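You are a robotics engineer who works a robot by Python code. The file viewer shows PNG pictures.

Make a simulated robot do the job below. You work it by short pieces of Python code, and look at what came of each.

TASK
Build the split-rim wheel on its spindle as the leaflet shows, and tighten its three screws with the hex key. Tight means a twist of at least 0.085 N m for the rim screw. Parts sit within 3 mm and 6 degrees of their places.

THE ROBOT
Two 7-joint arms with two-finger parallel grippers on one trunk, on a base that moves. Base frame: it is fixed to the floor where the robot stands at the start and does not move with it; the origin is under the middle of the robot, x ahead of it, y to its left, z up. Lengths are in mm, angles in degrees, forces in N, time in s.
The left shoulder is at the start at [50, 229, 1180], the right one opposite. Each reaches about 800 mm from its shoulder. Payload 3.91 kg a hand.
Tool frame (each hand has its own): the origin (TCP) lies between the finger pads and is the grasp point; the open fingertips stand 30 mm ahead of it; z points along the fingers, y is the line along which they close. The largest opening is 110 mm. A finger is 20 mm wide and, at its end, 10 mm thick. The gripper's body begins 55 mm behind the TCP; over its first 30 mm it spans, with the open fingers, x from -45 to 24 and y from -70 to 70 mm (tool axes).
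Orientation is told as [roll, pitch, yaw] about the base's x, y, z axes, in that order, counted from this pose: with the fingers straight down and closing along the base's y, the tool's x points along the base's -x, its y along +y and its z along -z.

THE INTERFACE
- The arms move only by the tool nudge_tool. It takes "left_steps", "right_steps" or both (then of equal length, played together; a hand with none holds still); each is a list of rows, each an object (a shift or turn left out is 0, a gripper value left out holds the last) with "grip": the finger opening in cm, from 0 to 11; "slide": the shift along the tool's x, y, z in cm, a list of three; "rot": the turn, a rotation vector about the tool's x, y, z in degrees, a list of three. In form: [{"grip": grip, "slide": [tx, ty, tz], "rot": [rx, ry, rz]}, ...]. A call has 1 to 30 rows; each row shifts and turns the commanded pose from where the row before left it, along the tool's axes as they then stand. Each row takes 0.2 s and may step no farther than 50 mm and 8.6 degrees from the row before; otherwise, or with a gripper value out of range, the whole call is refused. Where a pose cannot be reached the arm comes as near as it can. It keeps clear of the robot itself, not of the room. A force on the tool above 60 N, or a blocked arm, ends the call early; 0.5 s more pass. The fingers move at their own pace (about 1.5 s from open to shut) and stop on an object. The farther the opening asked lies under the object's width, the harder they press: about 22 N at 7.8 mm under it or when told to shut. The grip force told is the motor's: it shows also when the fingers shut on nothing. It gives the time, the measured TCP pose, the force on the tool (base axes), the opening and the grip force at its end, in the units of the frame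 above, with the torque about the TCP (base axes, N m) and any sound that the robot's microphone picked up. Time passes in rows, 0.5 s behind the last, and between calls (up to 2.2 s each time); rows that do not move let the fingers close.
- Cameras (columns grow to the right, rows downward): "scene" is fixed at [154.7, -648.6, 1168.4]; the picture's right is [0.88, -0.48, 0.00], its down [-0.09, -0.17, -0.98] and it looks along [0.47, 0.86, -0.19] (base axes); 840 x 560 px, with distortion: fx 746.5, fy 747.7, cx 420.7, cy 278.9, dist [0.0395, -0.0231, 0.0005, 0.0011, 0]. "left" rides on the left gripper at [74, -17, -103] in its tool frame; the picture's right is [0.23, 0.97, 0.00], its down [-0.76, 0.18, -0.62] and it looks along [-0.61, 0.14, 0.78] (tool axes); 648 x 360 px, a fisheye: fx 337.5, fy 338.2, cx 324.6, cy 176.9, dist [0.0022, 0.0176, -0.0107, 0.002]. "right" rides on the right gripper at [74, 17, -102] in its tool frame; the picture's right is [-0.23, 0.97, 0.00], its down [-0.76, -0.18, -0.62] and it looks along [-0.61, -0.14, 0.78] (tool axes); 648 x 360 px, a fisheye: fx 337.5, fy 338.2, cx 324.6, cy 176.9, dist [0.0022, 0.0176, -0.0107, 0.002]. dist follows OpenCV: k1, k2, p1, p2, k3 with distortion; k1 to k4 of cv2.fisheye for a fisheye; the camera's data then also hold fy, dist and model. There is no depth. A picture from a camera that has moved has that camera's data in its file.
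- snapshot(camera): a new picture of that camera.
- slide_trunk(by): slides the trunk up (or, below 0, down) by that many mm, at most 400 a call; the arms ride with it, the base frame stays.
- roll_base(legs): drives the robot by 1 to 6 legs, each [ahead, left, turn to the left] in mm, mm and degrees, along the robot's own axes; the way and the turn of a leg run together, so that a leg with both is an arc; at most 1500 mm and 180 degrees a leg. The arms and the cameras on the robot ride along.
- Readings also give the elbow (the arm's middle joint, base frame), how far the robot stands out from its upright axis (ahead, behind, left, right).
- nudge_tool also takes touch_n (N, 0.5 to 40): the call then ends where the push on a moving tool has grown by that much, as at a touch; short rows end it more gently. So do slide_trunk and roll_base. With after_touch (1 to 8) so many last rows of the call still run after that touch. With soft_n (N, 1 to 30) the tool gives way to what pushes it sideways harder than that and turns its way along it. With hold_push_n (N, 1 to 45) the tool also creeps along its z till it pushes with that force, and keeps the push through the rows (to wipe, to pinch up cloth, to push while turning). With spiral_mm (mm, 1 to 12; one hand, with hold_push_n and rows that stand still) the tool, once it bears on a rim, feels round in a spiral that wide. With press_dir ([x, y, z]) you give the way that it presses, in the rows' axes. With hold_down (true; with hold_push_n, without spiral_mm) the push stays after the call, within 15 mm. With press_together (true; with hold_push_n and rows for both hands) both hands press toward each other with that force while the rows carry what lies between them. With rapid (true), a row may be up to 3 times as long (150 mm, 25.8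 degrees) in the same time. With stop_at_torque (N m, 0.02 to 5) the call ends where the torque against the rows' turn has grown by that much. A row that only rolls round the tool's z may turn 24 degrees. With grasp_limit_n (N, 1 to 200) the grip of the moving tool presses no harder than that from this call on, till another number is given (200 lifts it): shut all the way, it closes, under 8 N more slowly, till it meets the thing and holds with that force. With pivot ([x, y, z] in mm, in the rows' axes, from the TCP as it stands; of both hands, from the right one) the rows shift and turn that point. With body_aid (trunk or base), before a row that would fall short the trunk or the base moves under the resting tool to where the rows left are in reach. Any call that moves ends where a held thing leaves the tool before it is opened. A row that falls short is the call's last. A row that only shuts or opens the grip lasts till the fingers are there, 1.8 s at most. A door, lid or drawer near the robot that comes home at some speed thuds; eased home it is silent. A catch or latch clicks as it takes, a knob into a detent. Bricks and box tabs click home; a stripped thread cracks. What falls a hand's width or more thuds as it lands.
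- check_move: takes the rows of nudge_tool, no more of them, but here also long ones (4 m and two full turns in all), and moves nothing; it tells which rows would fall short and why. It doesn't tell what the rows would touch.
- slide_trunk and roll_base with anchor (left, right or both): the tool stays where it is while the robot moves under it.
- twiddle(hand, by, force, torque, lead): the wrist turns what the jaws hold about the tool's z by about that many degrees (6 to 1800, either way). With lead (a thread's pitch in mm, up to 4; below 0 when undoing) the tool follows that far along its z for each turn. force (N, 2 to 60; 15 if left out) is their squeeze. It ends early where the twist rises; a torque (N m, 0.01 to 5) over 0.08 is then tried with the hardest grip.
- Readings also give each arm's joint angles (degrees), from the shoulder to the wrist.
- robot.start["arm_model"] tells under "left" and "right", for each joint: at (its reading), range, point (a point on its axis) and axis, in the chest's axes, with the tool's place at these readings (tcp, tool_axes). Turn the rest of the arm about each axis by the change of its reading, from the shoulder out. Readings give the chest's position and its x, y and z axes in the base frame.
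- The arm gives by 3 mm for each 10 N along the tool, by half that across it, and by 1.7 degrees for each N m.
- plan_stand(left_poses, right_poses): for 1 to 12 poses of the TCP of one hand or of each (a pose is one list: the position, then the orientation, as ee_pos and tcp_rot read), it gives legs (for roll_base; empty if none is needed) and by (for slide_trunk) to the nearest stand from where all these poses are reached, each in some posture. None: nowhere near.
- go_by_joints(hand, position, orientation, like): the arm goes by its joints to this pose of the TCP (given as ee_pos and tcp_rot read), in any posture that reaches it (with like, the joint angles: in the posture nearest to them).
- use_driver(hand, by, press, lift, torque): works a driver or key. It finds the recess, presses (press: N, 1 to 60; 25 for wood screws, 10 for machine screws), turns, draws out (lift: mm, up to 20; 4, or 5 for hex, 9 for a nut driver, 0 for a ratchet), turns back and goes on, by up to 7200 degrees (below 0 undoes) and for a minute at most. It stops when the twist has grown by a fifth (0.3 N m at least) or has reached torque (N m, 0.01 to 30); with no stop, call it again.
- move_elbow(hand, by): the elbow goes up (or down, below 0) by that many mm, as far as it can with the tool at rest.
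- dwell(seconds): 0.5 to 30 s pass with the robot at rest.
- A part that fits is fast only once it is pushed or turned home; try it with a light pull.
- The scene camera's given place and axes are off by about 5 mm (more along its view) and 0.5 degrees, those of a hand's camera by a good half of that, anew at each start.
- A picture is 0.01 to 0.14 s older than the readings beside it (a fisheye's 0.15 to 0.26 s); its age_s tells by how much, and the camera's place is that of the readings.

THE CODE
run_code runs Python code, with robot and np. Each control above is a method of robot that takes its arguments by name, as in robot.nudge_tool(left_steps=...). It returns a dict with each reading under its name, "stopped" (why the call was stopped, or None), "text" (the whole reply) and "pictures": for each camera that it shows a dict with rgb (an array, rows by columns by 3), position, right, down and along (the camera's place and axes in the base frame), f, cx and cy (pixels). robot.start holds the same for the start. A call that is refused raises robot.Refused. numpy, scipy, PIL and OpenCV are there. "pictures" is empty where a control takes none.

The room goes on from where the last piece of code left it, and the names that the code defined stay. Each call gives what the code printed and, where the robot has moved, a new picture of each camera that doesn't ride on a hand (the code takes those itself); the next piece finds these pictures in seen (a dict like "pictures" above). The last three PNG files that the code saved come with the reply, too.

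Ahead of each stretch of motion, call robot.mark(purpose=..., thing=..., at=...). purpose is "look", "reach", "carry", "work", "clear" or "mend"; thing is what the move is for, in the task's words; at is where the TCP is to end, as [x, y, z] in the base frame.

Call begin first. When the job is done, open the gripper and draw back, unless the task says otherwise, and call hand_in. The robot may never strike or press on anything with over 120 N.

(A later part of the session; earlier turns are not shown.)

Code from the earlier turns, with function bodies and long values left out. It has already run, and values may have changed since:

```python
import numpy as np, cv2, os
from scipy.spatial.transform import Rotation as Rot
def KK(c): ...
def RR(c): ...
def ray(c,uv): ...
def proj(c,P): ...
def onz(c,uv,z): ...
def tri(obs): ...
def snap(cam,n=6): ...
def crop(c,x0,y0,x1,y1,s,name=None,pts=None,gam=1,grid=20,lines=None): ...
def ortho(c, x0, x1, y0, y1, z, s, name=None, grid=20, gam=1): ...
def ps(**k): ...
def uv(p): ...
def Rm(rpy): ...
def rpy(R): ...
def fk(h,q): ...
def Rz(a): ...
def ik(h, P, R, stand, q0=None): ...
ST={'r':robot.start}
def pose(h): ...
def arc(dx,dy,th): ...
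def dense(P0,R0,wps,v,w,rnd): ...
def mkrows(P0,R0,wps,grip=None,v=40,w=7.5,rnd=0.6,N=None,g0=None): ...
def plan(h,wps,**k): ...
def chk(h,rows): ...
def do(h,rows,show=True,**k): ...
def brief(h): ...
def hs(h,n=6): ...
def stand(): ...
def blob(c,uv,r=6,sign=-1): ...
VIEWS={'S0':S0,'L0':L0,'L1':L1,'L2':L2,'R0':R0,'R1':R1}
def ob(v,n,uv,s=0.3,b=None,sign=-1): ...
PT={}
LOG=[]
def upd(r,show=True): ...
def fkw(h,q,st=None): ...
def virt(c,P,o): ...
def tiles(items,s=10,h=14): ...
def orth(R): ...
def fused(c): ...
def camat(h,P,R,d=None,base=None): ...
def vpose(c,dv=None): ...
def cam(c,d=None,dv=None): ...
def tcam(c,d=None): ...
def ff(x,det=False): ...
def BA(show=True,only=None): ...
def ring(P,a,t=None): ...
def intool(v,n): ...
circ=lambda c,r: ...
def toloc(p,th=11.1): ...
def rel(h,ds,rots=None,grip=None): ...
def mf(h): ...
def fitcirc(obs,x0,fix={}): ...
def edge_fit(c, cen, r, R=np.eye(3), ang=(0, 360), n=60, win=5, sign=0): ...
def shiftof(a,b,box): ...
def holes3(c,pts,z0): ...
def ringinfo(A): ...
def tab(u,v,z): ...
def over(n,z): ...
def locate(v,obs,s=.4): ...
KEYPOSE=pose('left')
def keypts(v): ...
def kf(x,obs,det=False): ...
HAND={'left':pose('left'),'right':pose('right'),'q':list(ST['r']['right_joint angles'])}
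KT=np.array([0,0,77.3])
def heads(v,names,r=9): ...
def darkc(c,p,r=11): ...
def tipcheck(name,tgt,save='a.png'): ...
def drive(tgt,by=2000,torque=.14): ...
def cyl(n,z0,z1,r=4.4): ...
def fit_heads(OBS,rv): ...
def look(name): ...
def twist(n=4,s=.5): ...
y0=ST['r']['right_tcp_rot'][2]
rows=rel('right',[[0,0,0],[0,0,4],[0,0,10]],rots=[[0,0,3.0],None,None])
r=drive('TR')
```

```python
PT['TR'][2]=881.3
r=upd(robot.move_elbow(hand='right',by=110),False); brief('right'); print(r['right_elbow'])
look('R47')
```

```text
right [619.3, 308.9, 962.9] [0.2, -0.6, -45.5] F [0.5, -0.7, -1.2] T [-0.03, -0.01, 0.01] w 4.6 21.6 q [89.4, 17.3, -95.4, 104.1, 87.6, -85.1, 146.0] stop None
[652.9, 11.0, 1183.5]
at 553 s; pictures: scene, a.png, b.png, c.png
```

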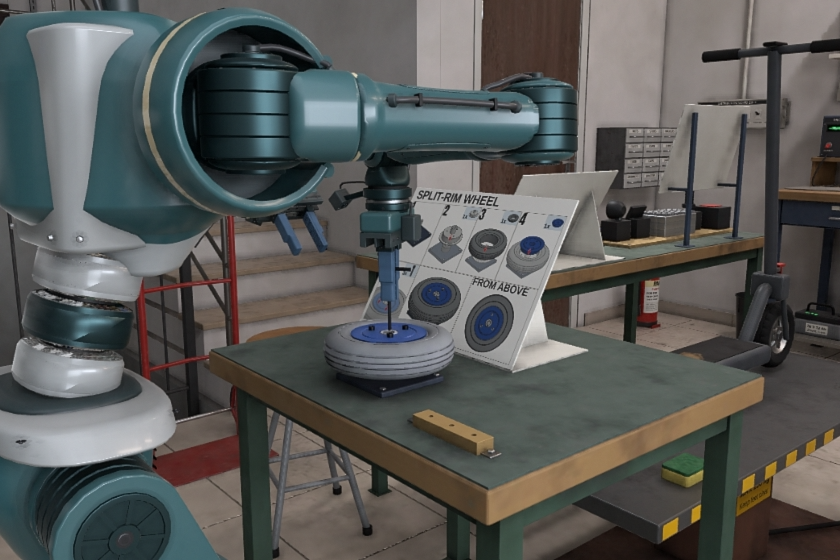

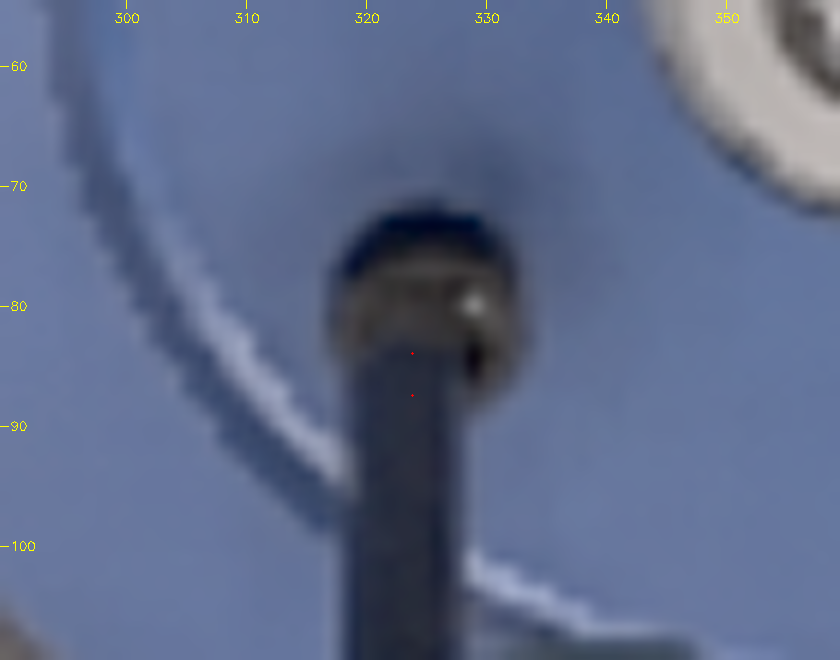

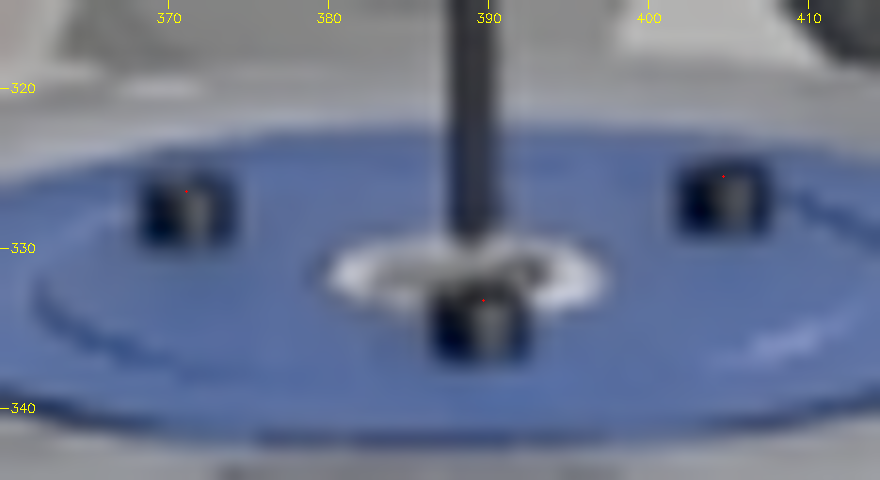

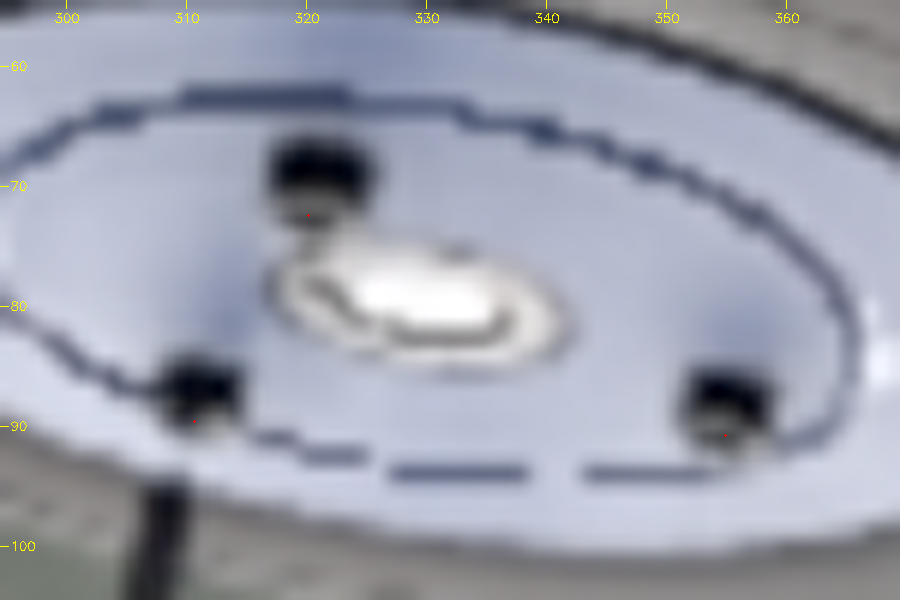

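```python
r=do('right',[{'slide':[0.12,0.13,-0.07]}],False); brief('right')
c=hs('right'); crop(c,290,55,360,110,8,'d.png',grid=10,gam=.6,pts=np.r_[proj(tcam(c),[KT,KT+[0,0,5]])])
r=drive('TR'); print(PT['TR'])
look('R48')
```

```text
right [621.0, 309.9, 964.4] [0.2, -0.6, -45.5] F [-0.1, -0.4, -0.7] T [-0.02, 0.01, 0.02] w 4.6 22.8 q [89.3, 17.0, -95.3, 103.8, 87.6, -85.2, 145.8] stop None
right [620.7, 309.5, 955.4] [-0.3, -1.3, 53.0] F [0.4, 0.4, 0.9] T [0.02, 0.03, 0.01] w 4.6 21.7 q [80.3, 17.9, -87.5, 104.6, 79.8, -91.1, 46.9] stop the twist has grown
dt 19.8 elbow [652.2, 8.7, 1136.2] ['turned: 164.0', 'stopped: the twist has grown'] []
[621.06754329 309.98391465 880.93555556]
at 574 s; pictures: scene, a.png, b.png, c.png
```

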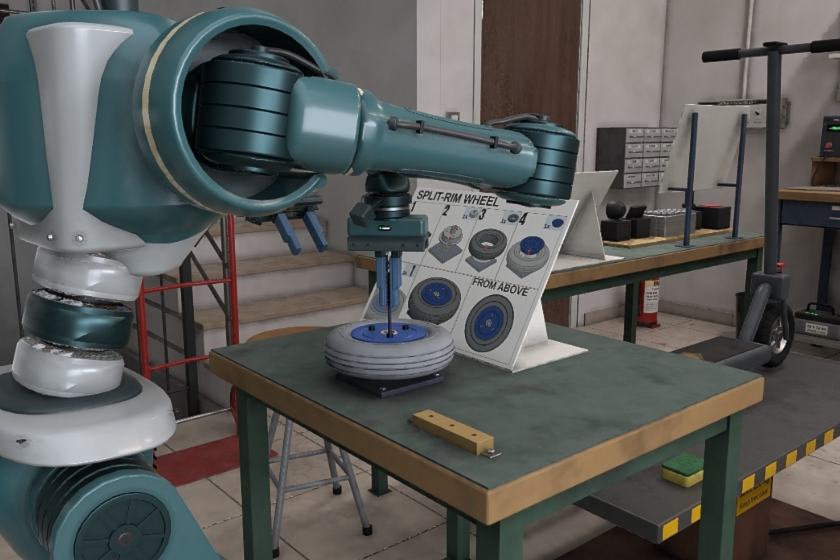

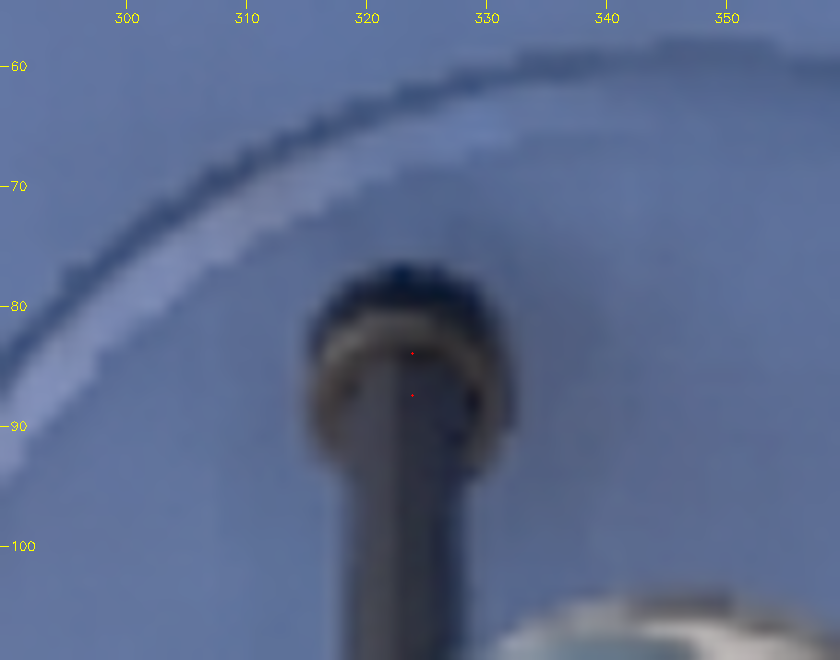

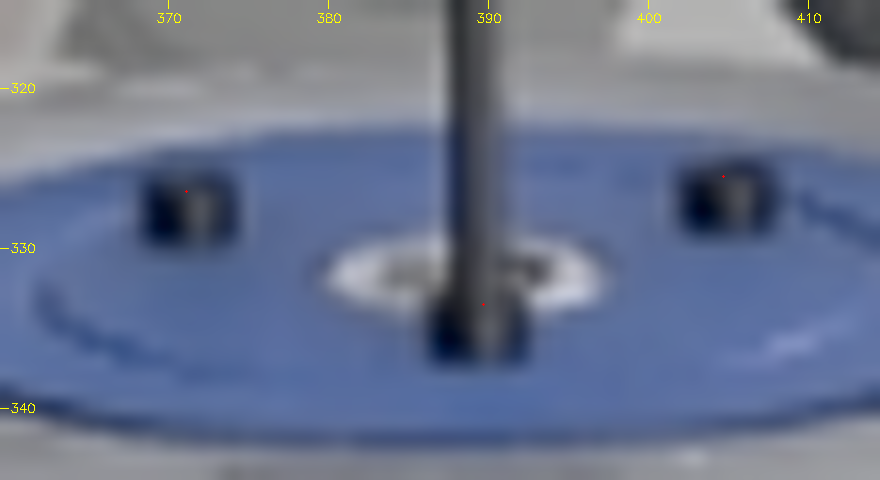

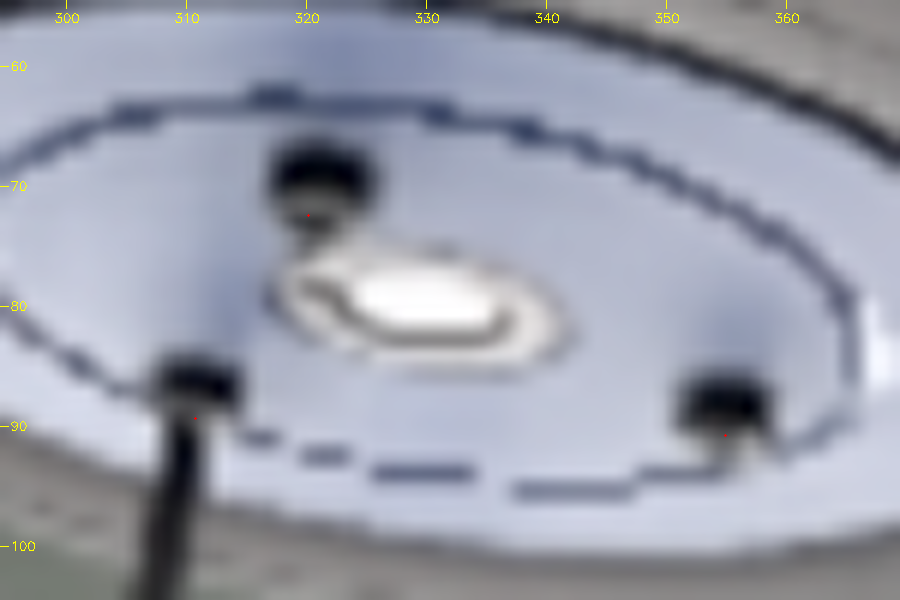

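```python
y0=ST['r']['right_tcp_rot'][2]
r=do('right',[{'rot':[0,0,0.8]}]*16,False,stop_at_torque=0.14); brief('right'); print('turned',y0-r['right_tcp_rot'][2]); print([l for l in r['text'].split('\n') if 'sound' in l])
twist(3)
```

```text
right [621.0, 309.5, 955.4] [-0.2, -1.4, 49.6] F [0.0, 0.9, 0.4] T [0.03, -0.01, 0.02] w 4.9 22.5 q [80.1, 17.9, -87.2, 104.6, 79.6, -91.4, 50.3] stop stopped in row 6 (right hand): the torque grew by the amount asked; the commanded pose is now the measured one
turned 3.3999999999999986
[]
[[-0.02, 0.04, 0.05], [0.0, 0.04, 0.02], [0.0, 0.02, 0.07]] [-0.007  0.033  0.047]
at 577 s; pictures: scene
```

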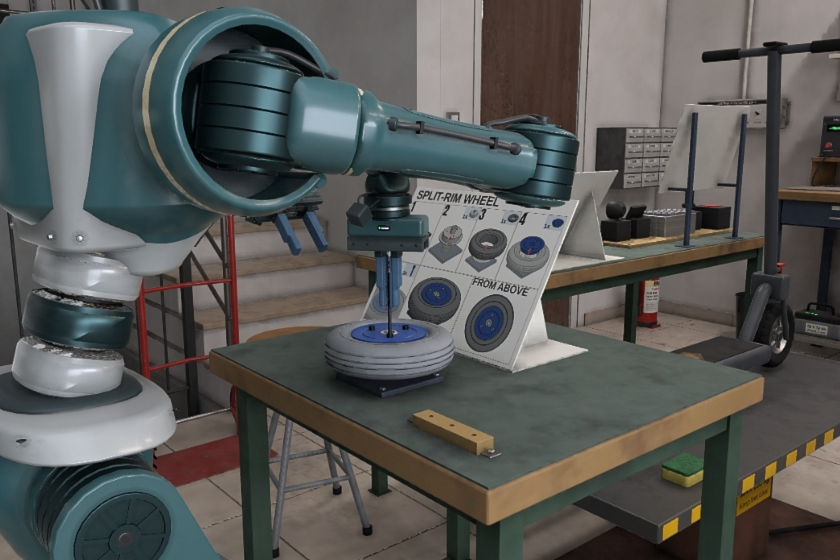

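```python
y0=ST['r']['right_tcp_rot'][2]
r=do('right',[{'rot':[0,0,0.4]}]*10,False,stop_at_torque=0.11); brief('right'); print('turned',y0-r['right_tcp_rot'][2]); print([l for l in r['text'].split('\n') if 'sound' in l])
twist(3)
```

```text
right [620.9, 309.8, 955.4] [-0.3, -1.3, 46.4] F [0.0, -0.6, 0.0] T [0.0, -0.03, 0.11] w 4.9 22.3 q [79.9, 17.7, -87.0, 104.4, 79.5, -91.8, 53.4] stop stopped in row 10 (right hand): the torque grew by the amount asked; the commanded pose is now the measured one
turned 3.200000000000003
[]
[[-0.04, -0.03, 0.08], [-0.02, -0.01, 0.09], [-0.01, 0.0, 0.12]] [-0.023 -0.013  0.097]
at 582 s; pictures: scene
```

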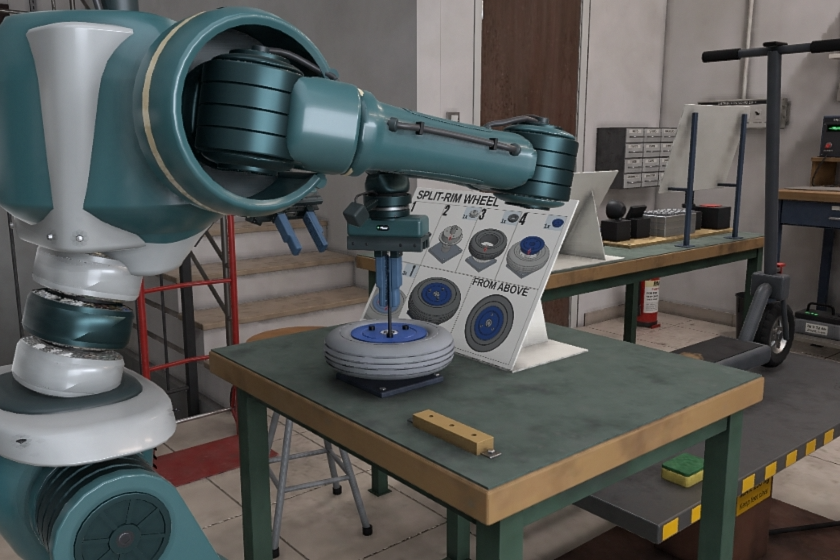

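```python
PT['TR'][2]=881.0
robot.mark(purpose='carry',thing='hex key',at=[596.6,434.9,976.7])
rows=rel('right',[[0,0,0],[0,0,4],[0,0,10]],rots=[[0,0,3.0],None,None])
r=do('right',rows,False,touch_n=10); brief('right')
P,R=pose('right'); Ph,Rh=HAND['right']
from scipy.spatial.transform import Slerp
sl=Slerp([0,1],Rot.from_matrix([R,Rh]))
rows=plan('right',[((616,335,992),sl(.25).as_matrix()),(Ph,Rh)],v=22,w=6)
Pp,Rp=P.copy(),R.copy(); zs=[]
for w_ in rows:
    Pp=Pp+Rp@np.array(w_['slide'])*10; Rp=Rp@Rot.from_rotvec(np.radians(w_['rot'])).as_matrix(); zs.append((Pp+Rp@KT).round())
print(len(rows),np.array(zs)); print(chk('right',rows))
```

```text
right [620.2, 308.2, 969.5] [-0.3, -1.2, 49.4] F [0.0, 0.1, -0.8] T [0.03, 0.02, -0.03] w 4.5 22.4 q [81.2, 18.1, -85.8, 105.2, 81.1, -93.0, 50.8] stop None
13 [[621. 310. 893.]
 [618. 320. 899.]
 [614. 336. 908.]
 [610. 352. 915.]
 [606. 370. 916.]
 [602. 388. 916.]
 [598. 406. 916.]
 [595. 424. 917.]
 [592. 441. 918.]
 [590. 459. 919.]
 [588. 476. 921.]
 [587. 487. 922.]
 [587. 489. 922.]]
13 rows: every row is in reach
{'stopped': None, 'text': 'every row is in reach', 'every row is in reach': '', 'pictures': {}}
at 584 s; pictures: scene
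```

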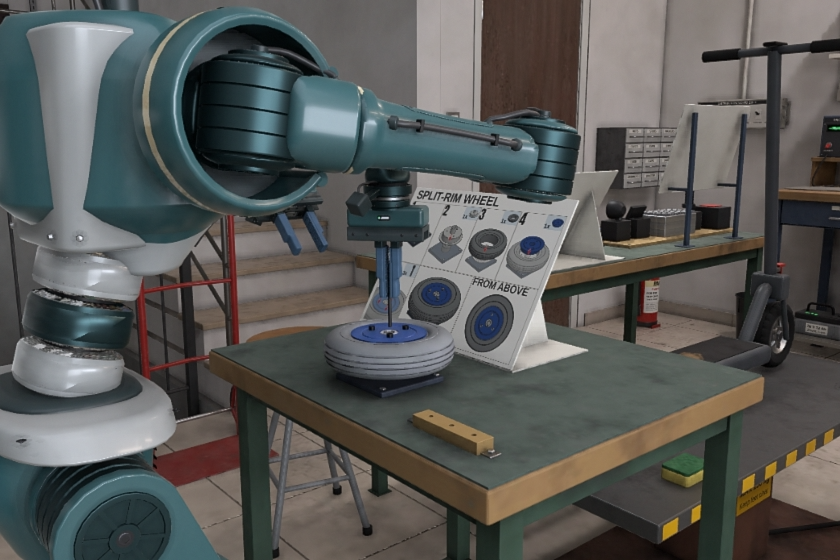

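```python
r=do('right',rows,False); brief('right'); brief('left'); print(r['right_elbow'])
cl=hs('left'); VIEWS['L50']=cl
P,R=pose('right')
kp=[P+R@KT,P+R@np.array([0,0,40]),P+R@np.array([0,0,-14]),P+R@np.array([-33,0,-14])]
crop(cl,200,0,460,300,3,'a.png',grid=20,gam=.7,pts=proj(cam('L50'),kp))
for l in LOG[-45:-25]:
    print(round(l['clock'],1),l['left_ee_pos'],l['left_tcp_rot'],l['left_grip_width'],l['right_ee_pos'],l['right_tcp_rot'],l['right_grip_width'])
```

```text
right [595.2, 436.5, 977.6] [44.9, -0.1, 10.4] F [0.5, -0.2, -0.4] T [0.04, 0.0, 0.0] w 4.5 22.6 q [61.7, 16.1, -73.0, 103.1, 70.4, -58.7, 82.1] stop None
left [573.0, 539.9, 1003.8] [0.6, -45.2, -79.6] F [0.8, -0.3, -1.2] T [0.02, 0.0, 0.01] w 39.7 0.1 q [70.0, 74.0, -76.4, 110.0, 124.1, -64.6, -68.3] stop None
[619.2, 6.0, 1050.2]
276.8 [585.6, 493.1, 956.0] [0.6, -45.2, -79.6] 4.6 [603.1, 413.9, 999.0] [44.8, -0.2, 11.1] 23.8
277.9 [585.6, 493.2, 956.0] [0.6, -45.2, -79.6] 4.6 [596.7, 434.8, 976.5] [44.8, -0.1, 10.5] 17.9
278.7 [585.6, 493.1, 955.8] [0.6, -45.2, -79.6] 4.6 [596.6, 434.9, 976.7] [45.0, -0.1, 10.5] 4.9
280.8 [573.2, 539.8, 1003.8] [0.6, -45.2, -79.6] 39.7 [596.7, 434.8, 976.5] [44.9, -0.1, 10.5] 4.9
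283.2 [573.1, 540.0, 1003.7] [0.5, -45.2, -79.5] 39.7 [663.3, 343.3, 1024.3] [0.1, 0.2, 100.1] 4.9
284.9 [573.0, 539.9, 1003.8] [0.6, -45.2, -79.6] 39.7 [663.3, 342.2, 965.0] [-0.2, -0.3, 99.9] 4.9
285.4 [573.0, 539.9, 1003.8] [0.6, -45.2, -79.6] 39.7 [662.5, 342.1, 965.4] [-0.2, -0.3, 99.9] 4.9
341.4 [573.0, 539.9, 1004.0] [0.6, -45.2, -79.6] 39.7 [663.0, 341.1, 964.6] [0.1, 0.1, -57.0] 4.9
342.8 [573.1, 539.7, 1003.9] [0.6, -45.2, -79.6] 39.7 [663.0, 340.0, 965.8] [0.2, 0.1, -57.0] 4.9
343.3 [573.0, 539.9, 1003.9] [0.6, -45.2, -79.6] 39.7 [660.1, 342.6, 966.5] [0.1, 0.0, -56.8] 4.9
391.4 [572.9, 539.8, 1003.9] [0.5, -45.2, -79.6] 39.7 [660.5, 341.8, 954.9] [-0.6, 0.0, 111.7] 4.9
392.6 [573.0, 539.8, 1004.0] [0.5, -45.2, -79.6] 39.7 [660.9, 341.9, 954.9] [-0.5, 0.0, 109.4] 4.5
393.7 [573.1, 539.9, 1003.9] [0.6, -45.2, -79.6] 39.7 [661.6, 343.1, 968.7] [-0.5, 0.2, 110.8] 4.4
395.4 [573.1, 539.8, 1003.9] [0.6, -45.2, -79.6] 39.7 [613.2, 359.3, 966.4] [0.1, -0.3, 100.4] 4.4
395.8 [573.0, 539.9, 1003.8] [0.5, -45.2, -79.6] 39.7 [614.3, 361.3, 965.7] [0.1, -0.3, 100.4] 4.4
453.0 [573.0, 539.9, 1004.0] [0.6, -45.2, -79.6] 39.7 [614.3, 360.1, 965.4] [0.0, -0.5, -42.2] 4.4
454.4 [573.0, 540.0, 1003.7] [0.5, -45.2, -79.5] 39.7 [614.3, 360.4, 965.5] [0.0, -0.5, -42.3] 4.4
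476.9 [573.0, 539.7, 1003.9] [0.5, -45.2, -79.6] 39.7 [614.0, 360.4, 955.4] [0.2, -1.2, 46.0] 4.4
478.5 [573.0, 539.9, 1003.9] [0.6, -45.2, -79.6] 39.7 [614.2, 360.4, 955.4] [0.1, -1.1, 40.3] 4.4
479.0 [573.0, 539.9, 1003.9] [0.6, -45.2, -79.6] 39.7 [614.2, 360.4, 955.4] [0.1, -1.2, 40.4] 4.4
at 587 s; pictures: scene, a.png
```

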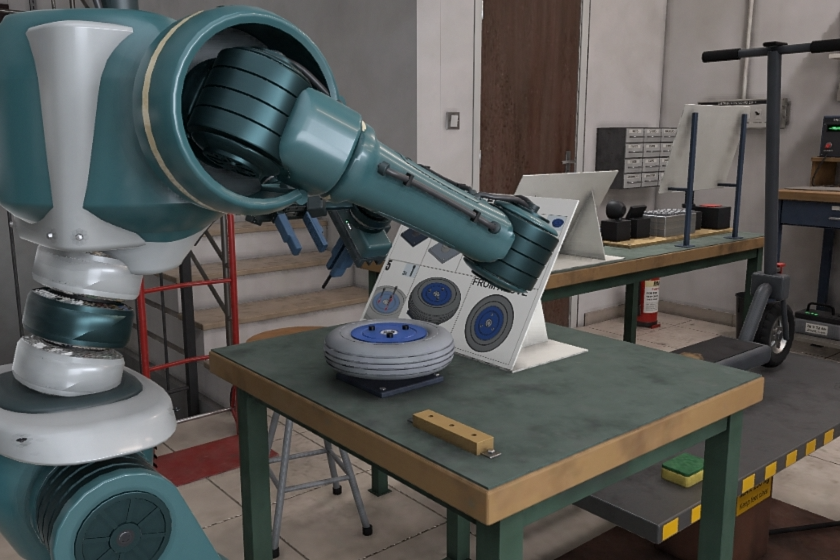

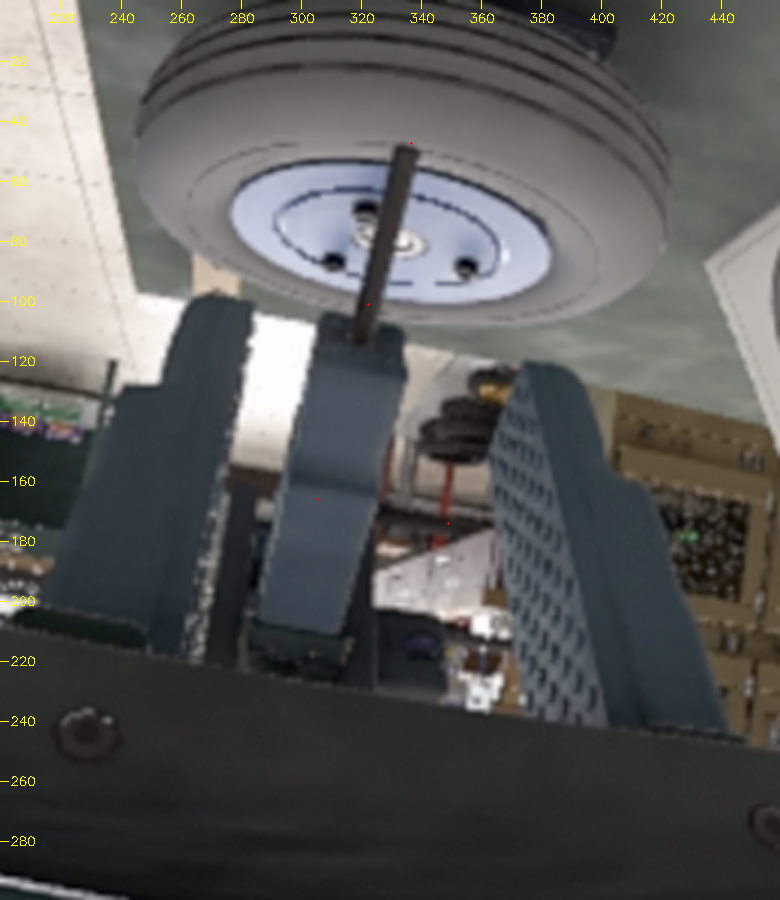

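```python
P,R=pose('right'); Pl,Rl=pose('left')
g=P+R@np.array([0,0,KT[2]-21])
print('key in left now',(Rl.T@(g-Pl)).round(1),'axis',(Rl.T@R[:,2]).round(3),'short arm',(Rl.T@-R[:,0]).round(3))
d=Rl.T@(g-Pl)-np.array([0,0.5,27.0]); tgt=Pl+Rl@d; print(d,tgt)
robot.mark(purpose='reach',thing='hex key',at=[float(x) for x in tgt.round(1)])
rows=[{'slide':[float(x) for x in d*f/10],'grip':g_} for f,g_ in zip([.25,.3,.25,.13,.07],[3.4,2.8,2.2,1.8,1.8])]
r=do('left',rows,False); brief('left')
cl=hs('left'); VIEWS['L51']=cl
kp=[P+R@KT,g,P+R@np.array([0,0,35])]
crop(cl,240,0,420,200,5,'a.png',grid=20,gam=.7,pts=proj(cam('L51'),kp))
cr=hs('right'); VIEWS['R51']=cr
crop(cr,240,20,420,180,5,'b.png',grid=20,gam=.7)
```

```text
key in left now [ 0.4  2.3 93.4] axis [ 1.     0.001 -0.002] short arm [-0.001  1.     0.009]
[ 0.40457703  1.76127142 66.39979402] [583.86707434 494.29793868 956.740919  ]
left [585.8, 491.8, 955.3] [0.4, -45.2, -79.7] F [0.6, 0.5, 0.5] T [-0.03, 0.02, 0.0] w 18.3 0.1 q [65.8, 67.3, -78.5, 111.4, 117.0, -56.8, -63.6] stop None
at 588 s; pictures: scene, a.png, b.png
```

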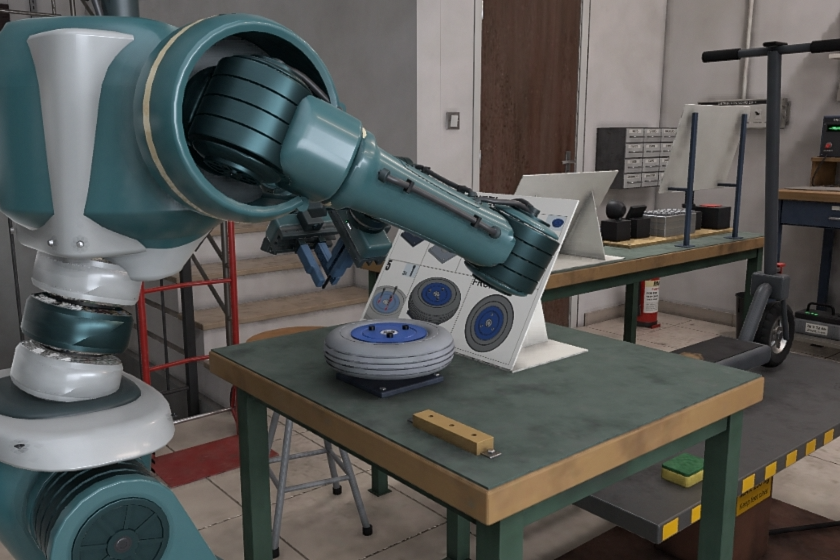

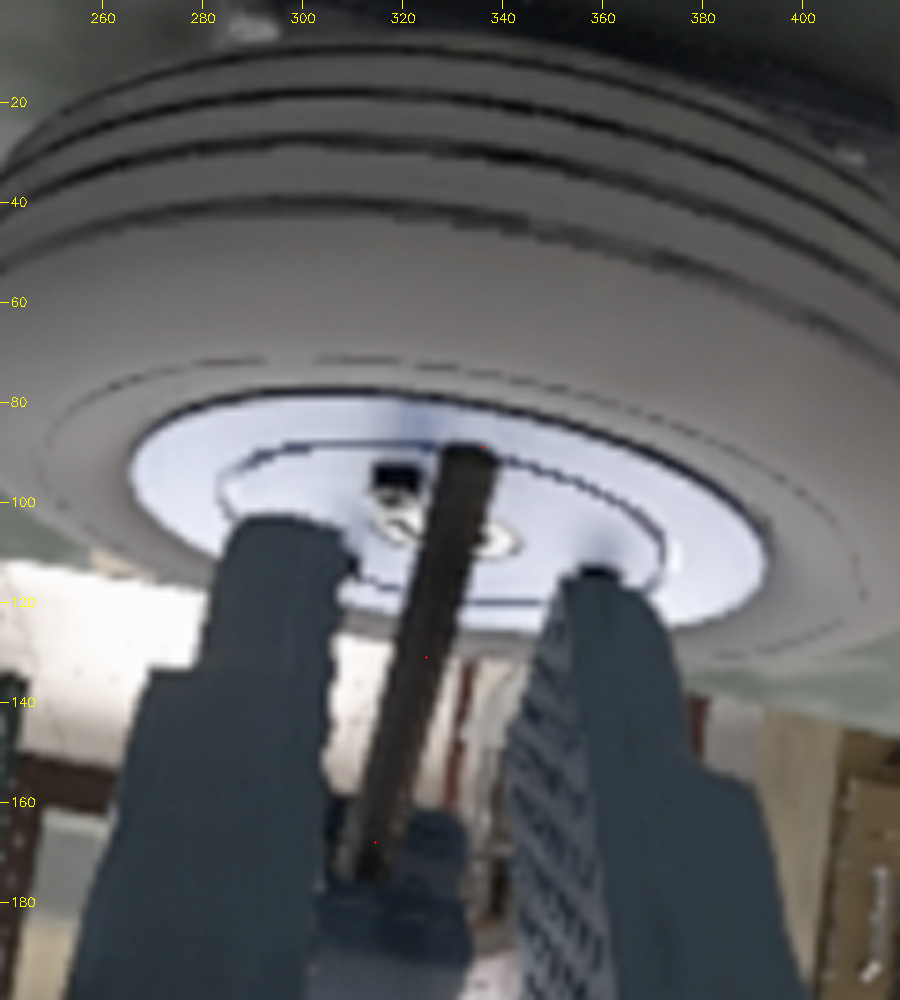

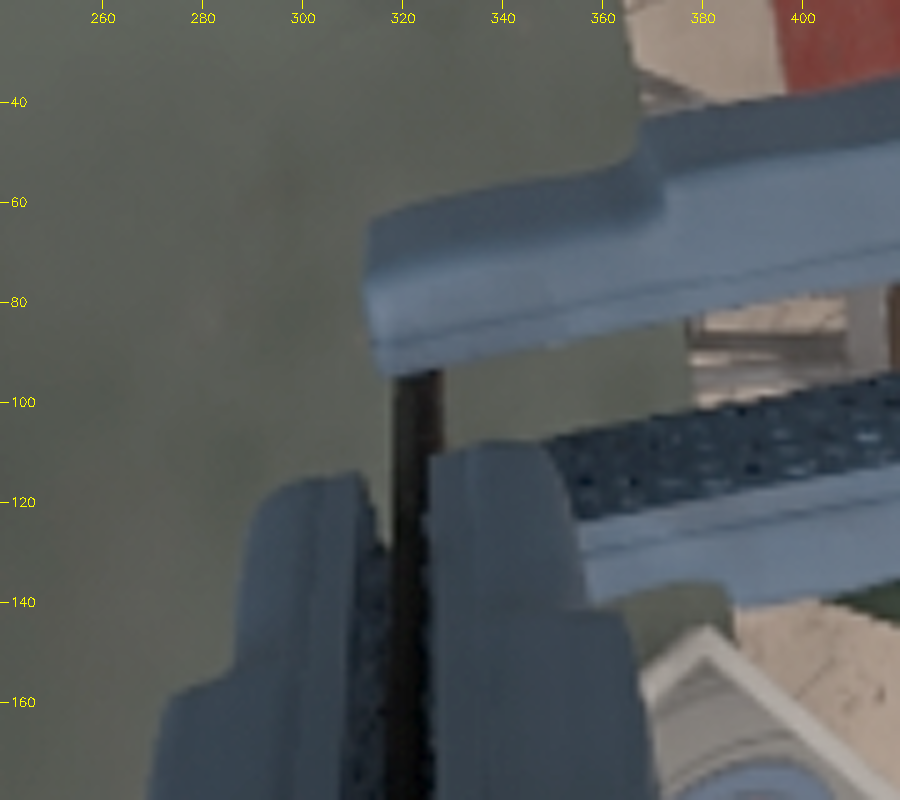

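```python
P,R=pose('right'); Pl,Rl=pose('left'); g=P+R@np.array([0,0,KT[2]-21])
k=Rl.T@(g-Pl); print('key in left',k.round(1))
dz=max(-3,min(0,k[2]-26.8))
r=do('left',[{'slide':[0,-0.07,dz/10],'grip':1.0},{'grip':0}],False); brief('left'); brief('right')
Pl,Rl=pose('left'); P,R=pose('right'); g=P+R@np.array([0,0,KT[2]-21]); print('key in left',(Rl.T@(g-Pl)).round(1))
cl=hs('left'); VIEWS['L52']=cl
crop(cl,240,0,420,200,5,'a.png',grid=20,gam=.7)
cr=hs('right'); VIEWS['R52']=cr
crop(cr,240,20,420,180,5,'b.png',grid=20,gam=.7)
```

```text
key in left [ 1.  -0.9 24.3]
left [584.4, 494.0, 957.3] [0.3, -45.2, -79.3] F [1.5, -1.0, -0.2] T [-0.03, 0.07, 0.16] w 4.7 21.9 q [65.9, 67.8, -78.4, 111.5, 117.2, -57.0, -63.5] stop None
right [596.6, 435.3, 978.0] [45.1, -0.2, 10.2] F [-1.1, 0.3, 1.0] T [0.03, -0.03, -0.02] w 4.5 21.7 q [62.2, 16.0, -72.5, 103.6, 70.6, -59.3, 82.7] stop None
key in left [-0.6  1.4 27.7]
at 589 s; pictures: scene, a.png, b.png
```

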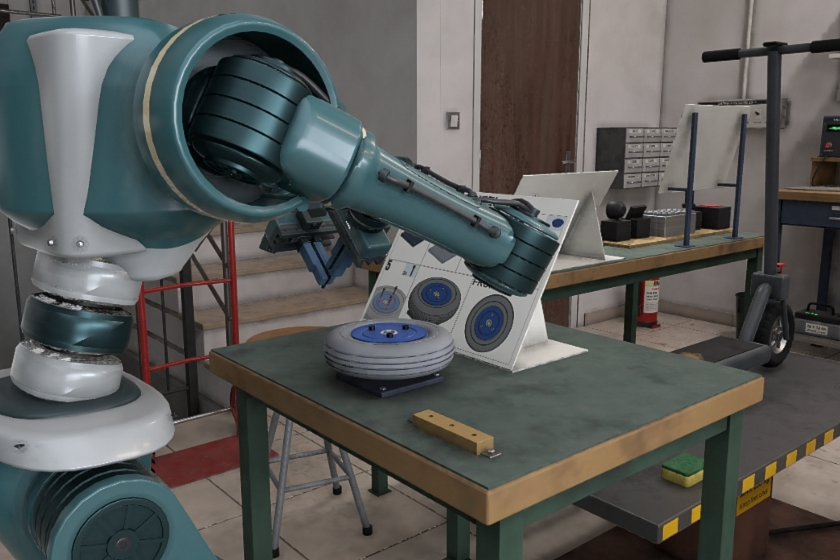

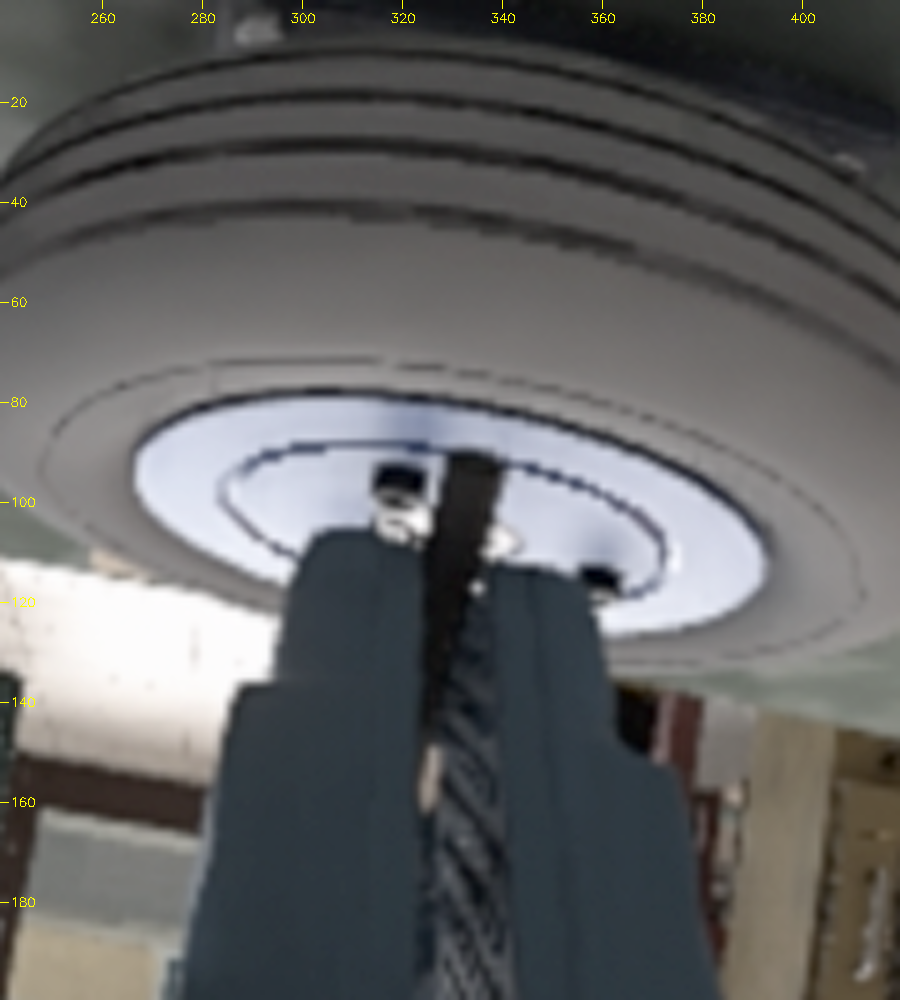

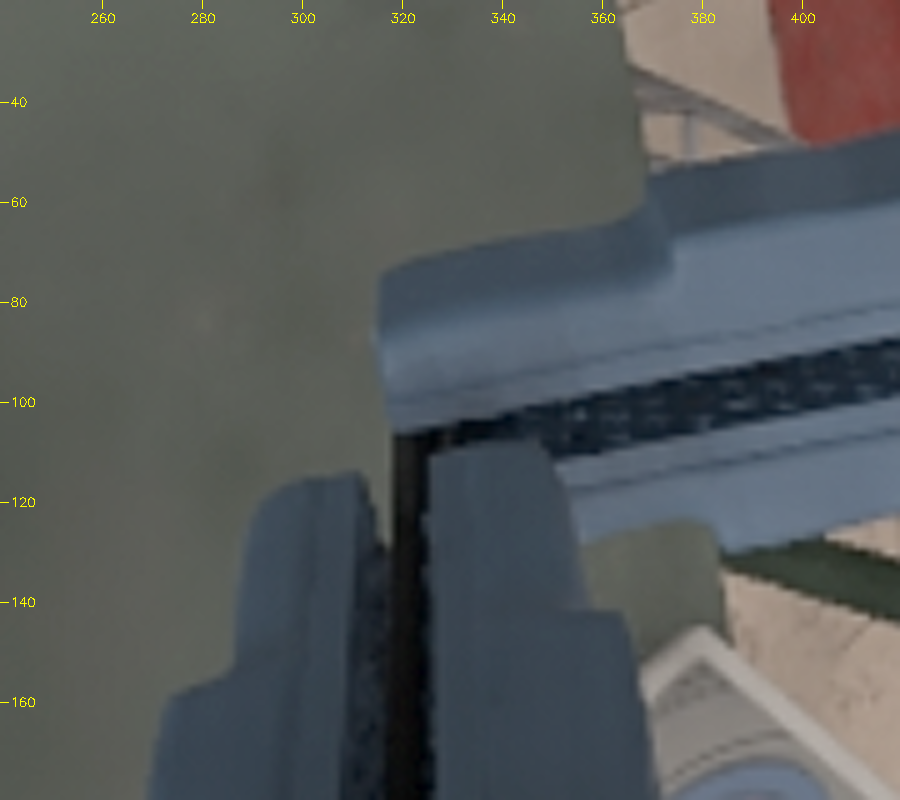

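```python
P,R=pose('right')
Pp=np.array([585,265,1085.]); Rp=Rm([20,0,10])
back=plan('right',[(P-R[:,2]*75,R,22),(Pp,Rp)],v=35,grip=4.0)
rows=[{'grip':2.2}]+back
print(len(rows)); c_=chk('right',rows)
robot.mark(purpose='clear',thing='hex key',at=[585,265,1085])
if 'every row is in reach' in c_['text']:
    r=do('right',rows,False); brief('right'); brief('left'); print(r['right_elbow'])
    cl=hs('left'); VIEWS['L53']=cl
    crop(cl,200,40,460,300,3,'a.png',grid=20,gam=.7,pts=proj(cam('L53'),keypts('L53')))
    c=snap('scene',6); VIEWS['S53']=c
    crop(c,270,200,420,330,6,'b.png',grid=20,gam=.7,pts=proj(cam('S53'),keypts('L53')))
```

```text
11
11 rows: every row is in reach
right [586.1, 264.4, 1083.3] [20.1, 0.0, 10.3] F [-0.2, -0.1, -0.5] T [0.03, 0.03, 0.01] w 39.6 0.0 q [81.9, 33.1, -64.7, 122.5, 94.8, -91.1, 92.1] stop None
left [584.1, 494.0, 957.6] [0.3, -45.2, -79.7] F [-0.4, -0.2, 0.3] T [0.01, 0.0, -0.05] w 4.7 21.9 q [66.0, 67.8, -78.3, 111.6, 117.4, -57.2, -63.6] stop None
[638.3, -75.8, 1151.8]
at 592 s; pictures: scene, a.png, b.png
```

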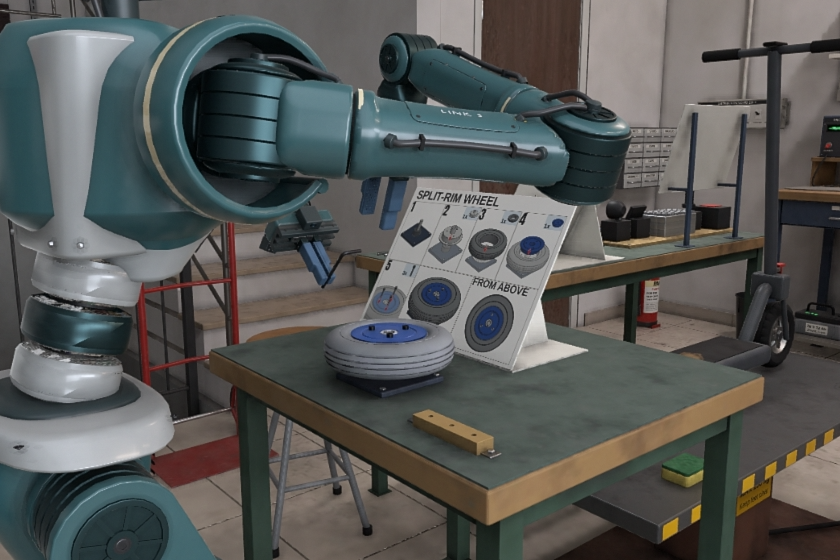

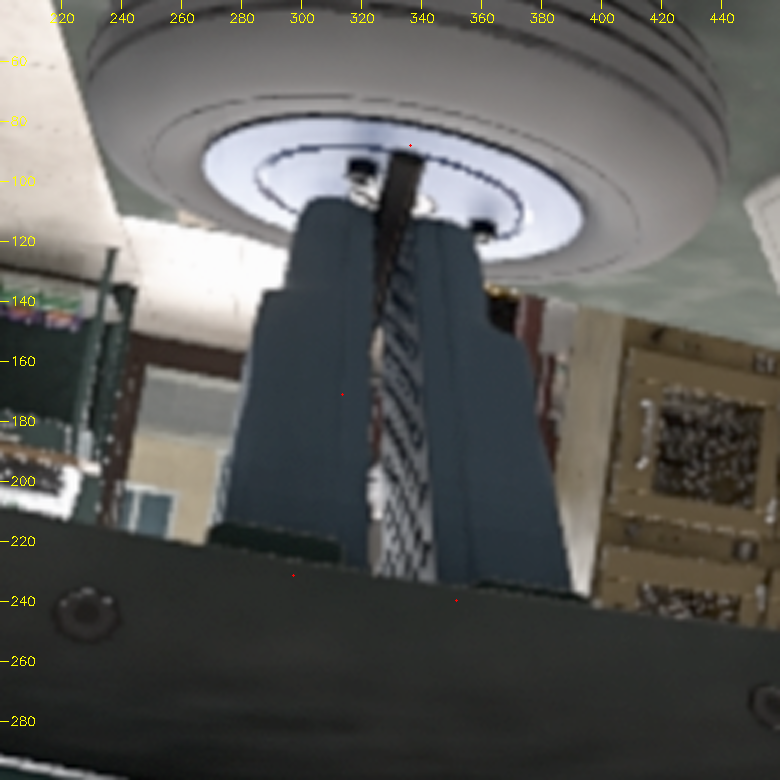

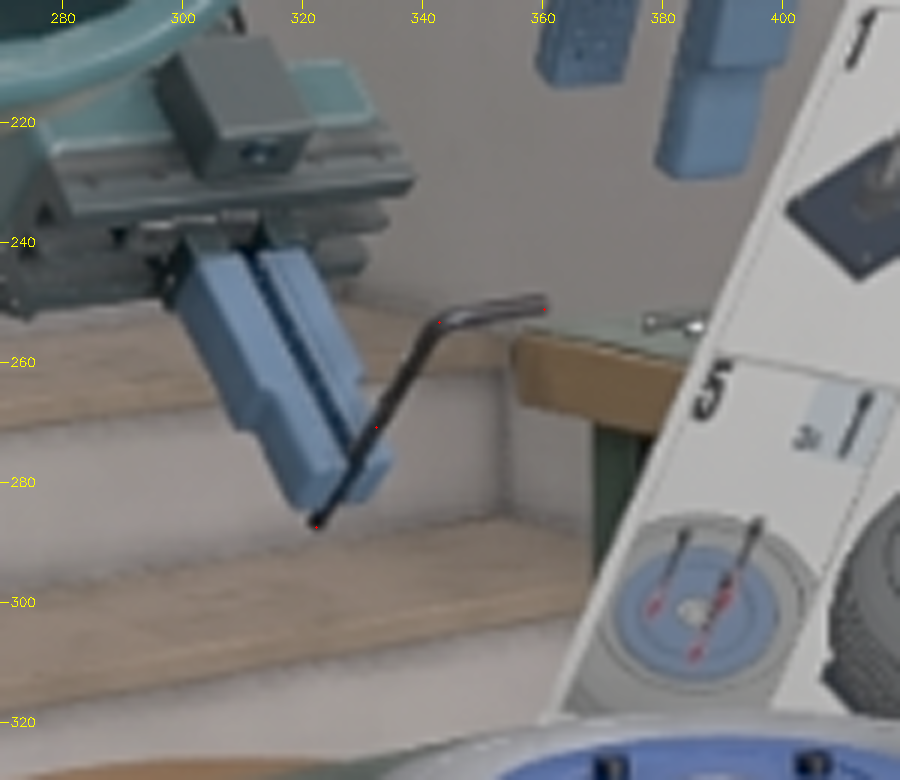

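```python
Pk,Rk=KEYPOSE; Rk=Rm([0,0,-75.2])
P,R=pose('left')
rows=plan('left',[((688,555,895),Rm([0,-3,-76])),(Pk+[0,0,8],Rk,15)],v=26,w=6)
Pp,Rp=P.copy(),R.copy(); out=[]
for w_ in rows:
    Pp=Pp+Rp@np.array(w_['slide'])*10; Rp=Rp@Rot.from_rotvec(np.radians(w_['rot'])).as_matrix()
    co=Pp+Rp@np.array([-70.7,0,28.5]); out.append(np.r_[Pp,np.linalg.norm((co-PT['sp'])[:2]),co[2]].round())
print(np.array(out)); c_=chk('left',rows)
robot.mark(purpose='carry',thing='hex key',at=[699.1,560.6,830])
if 'every row is in reach' in c_['text']:
    r=do('left',rows,False); brief('left')
    cl=hs('left'); VIEWS['L54']=cl
    crop(cl,160,0,500,260,3,'a.png',grid=20,gam=.7,pts=proj(cam('L54'),keypts('L54')))
    c=snap('scene',6); VIEWS['S54']=c
    crop(c,280,260,460,380,6,'b.png',grid=20,gam=.7,pts=proj(cam('S54'),keypts('L54')))
```

```text
[[585. 495. 957.  95. 986.]
 [595. 500. 951.  95. 976.]
 [609. 508. 943.  99. 960.]
 [623. 517. 934. 105. 945.]
 [637. 525. 926. 114. 929.]
 [651. 533. 918. 126. 913.]
 [665. 541. 909. 139. 897.]
 [678. 549. 901. 154. 881.]
 [688. 555. 890. 164. 865.]
 [692. 557. 876. 168. 850.]
 [694. 558. 862. 171. 836.]
 [697. 560. 849. 174. 821.]
 [699. 560. 839. 176. 811.]
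 [699. 561. 838. 176. 810.]]
14 rows: every row is in reach
left [697.0, 563.5, 838.6] [0.3, -0.1, -75.2] F [-0.1, 0.0, -1.4] T [0.04, -0.02, 0.0] w 4.7 22.2 q [75.0, 37.7, -94.9, 78.3, 80.6, -73.7, -46.2] stop None
at 595 s; pictures: scene, a.png, b.png
```

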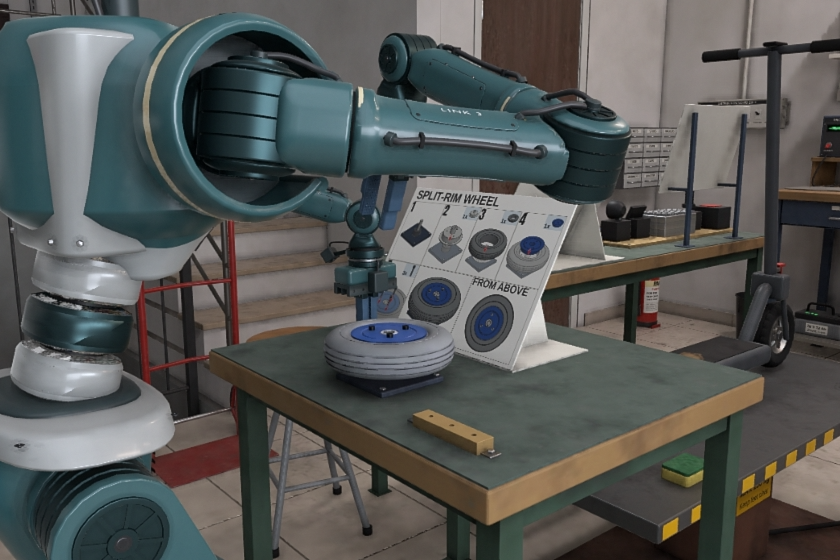

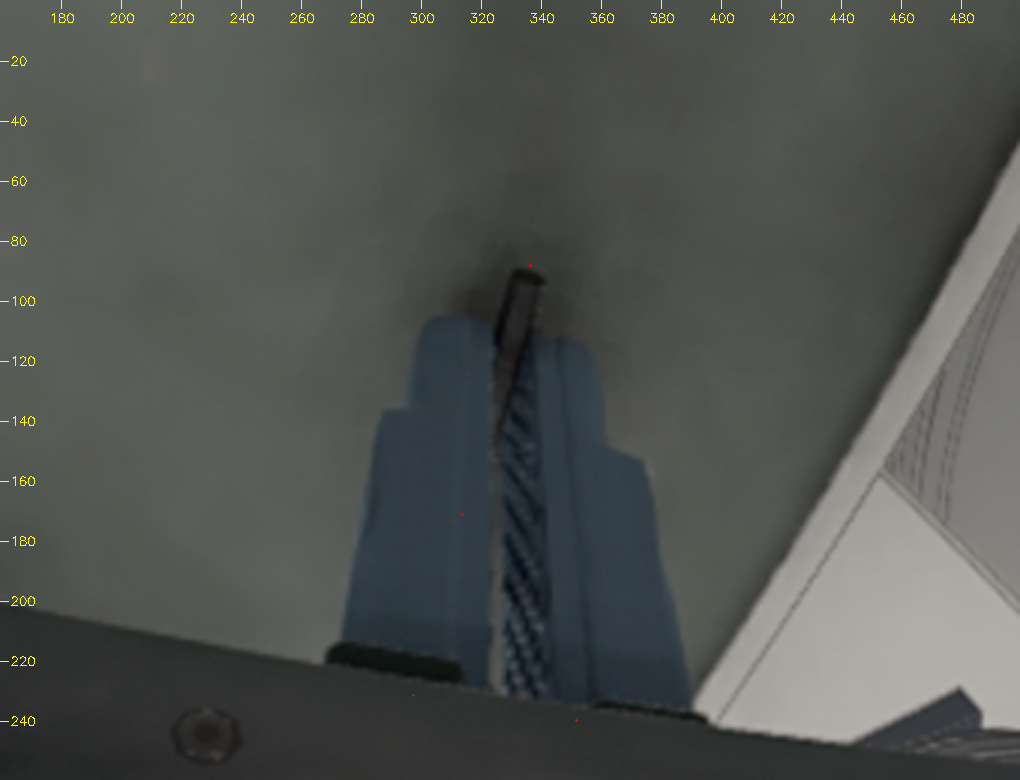

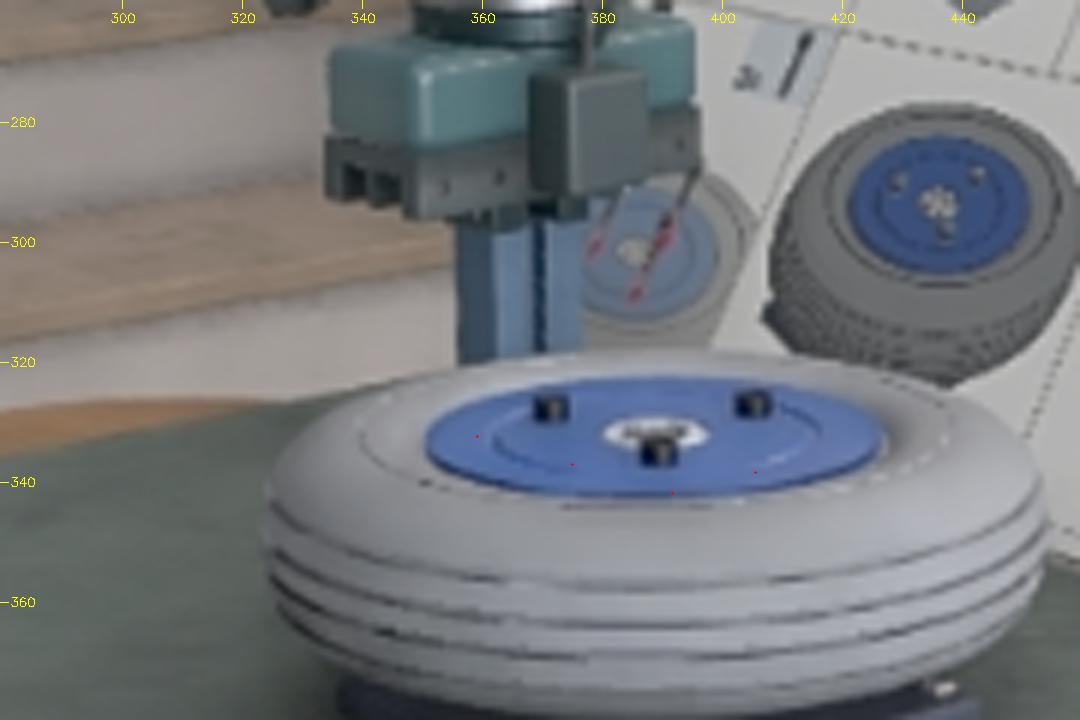

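```python
r=do('left',rel('left',[[1,-1.5,-3],[1,-1,-2.5],[0,0,-1.5],[0,0,-1],[0,0,-1],[0,0,-0.7]]),False,touch_n=2.5); brief('left')
cl=hs('left'); VIEWS['L55']=cl
crop(cl,260,40,420,200,5,'a.png',grid=20,gam=.7,pts=proj(cam('L55'),keypts('L55')))
```

```text
left [701.4, 560.2, 830.2] [0.4, -0.3, -75.1] F [0.5, 0.9, 1.4] T [-0.08, -0.03, 0.02] w 4.7 21.2 q [74.1, 36.7, -94.8, 76.9, 80.3, -72.8, -46.5] stop None
at 596 s; pictures: scene, a.png
```

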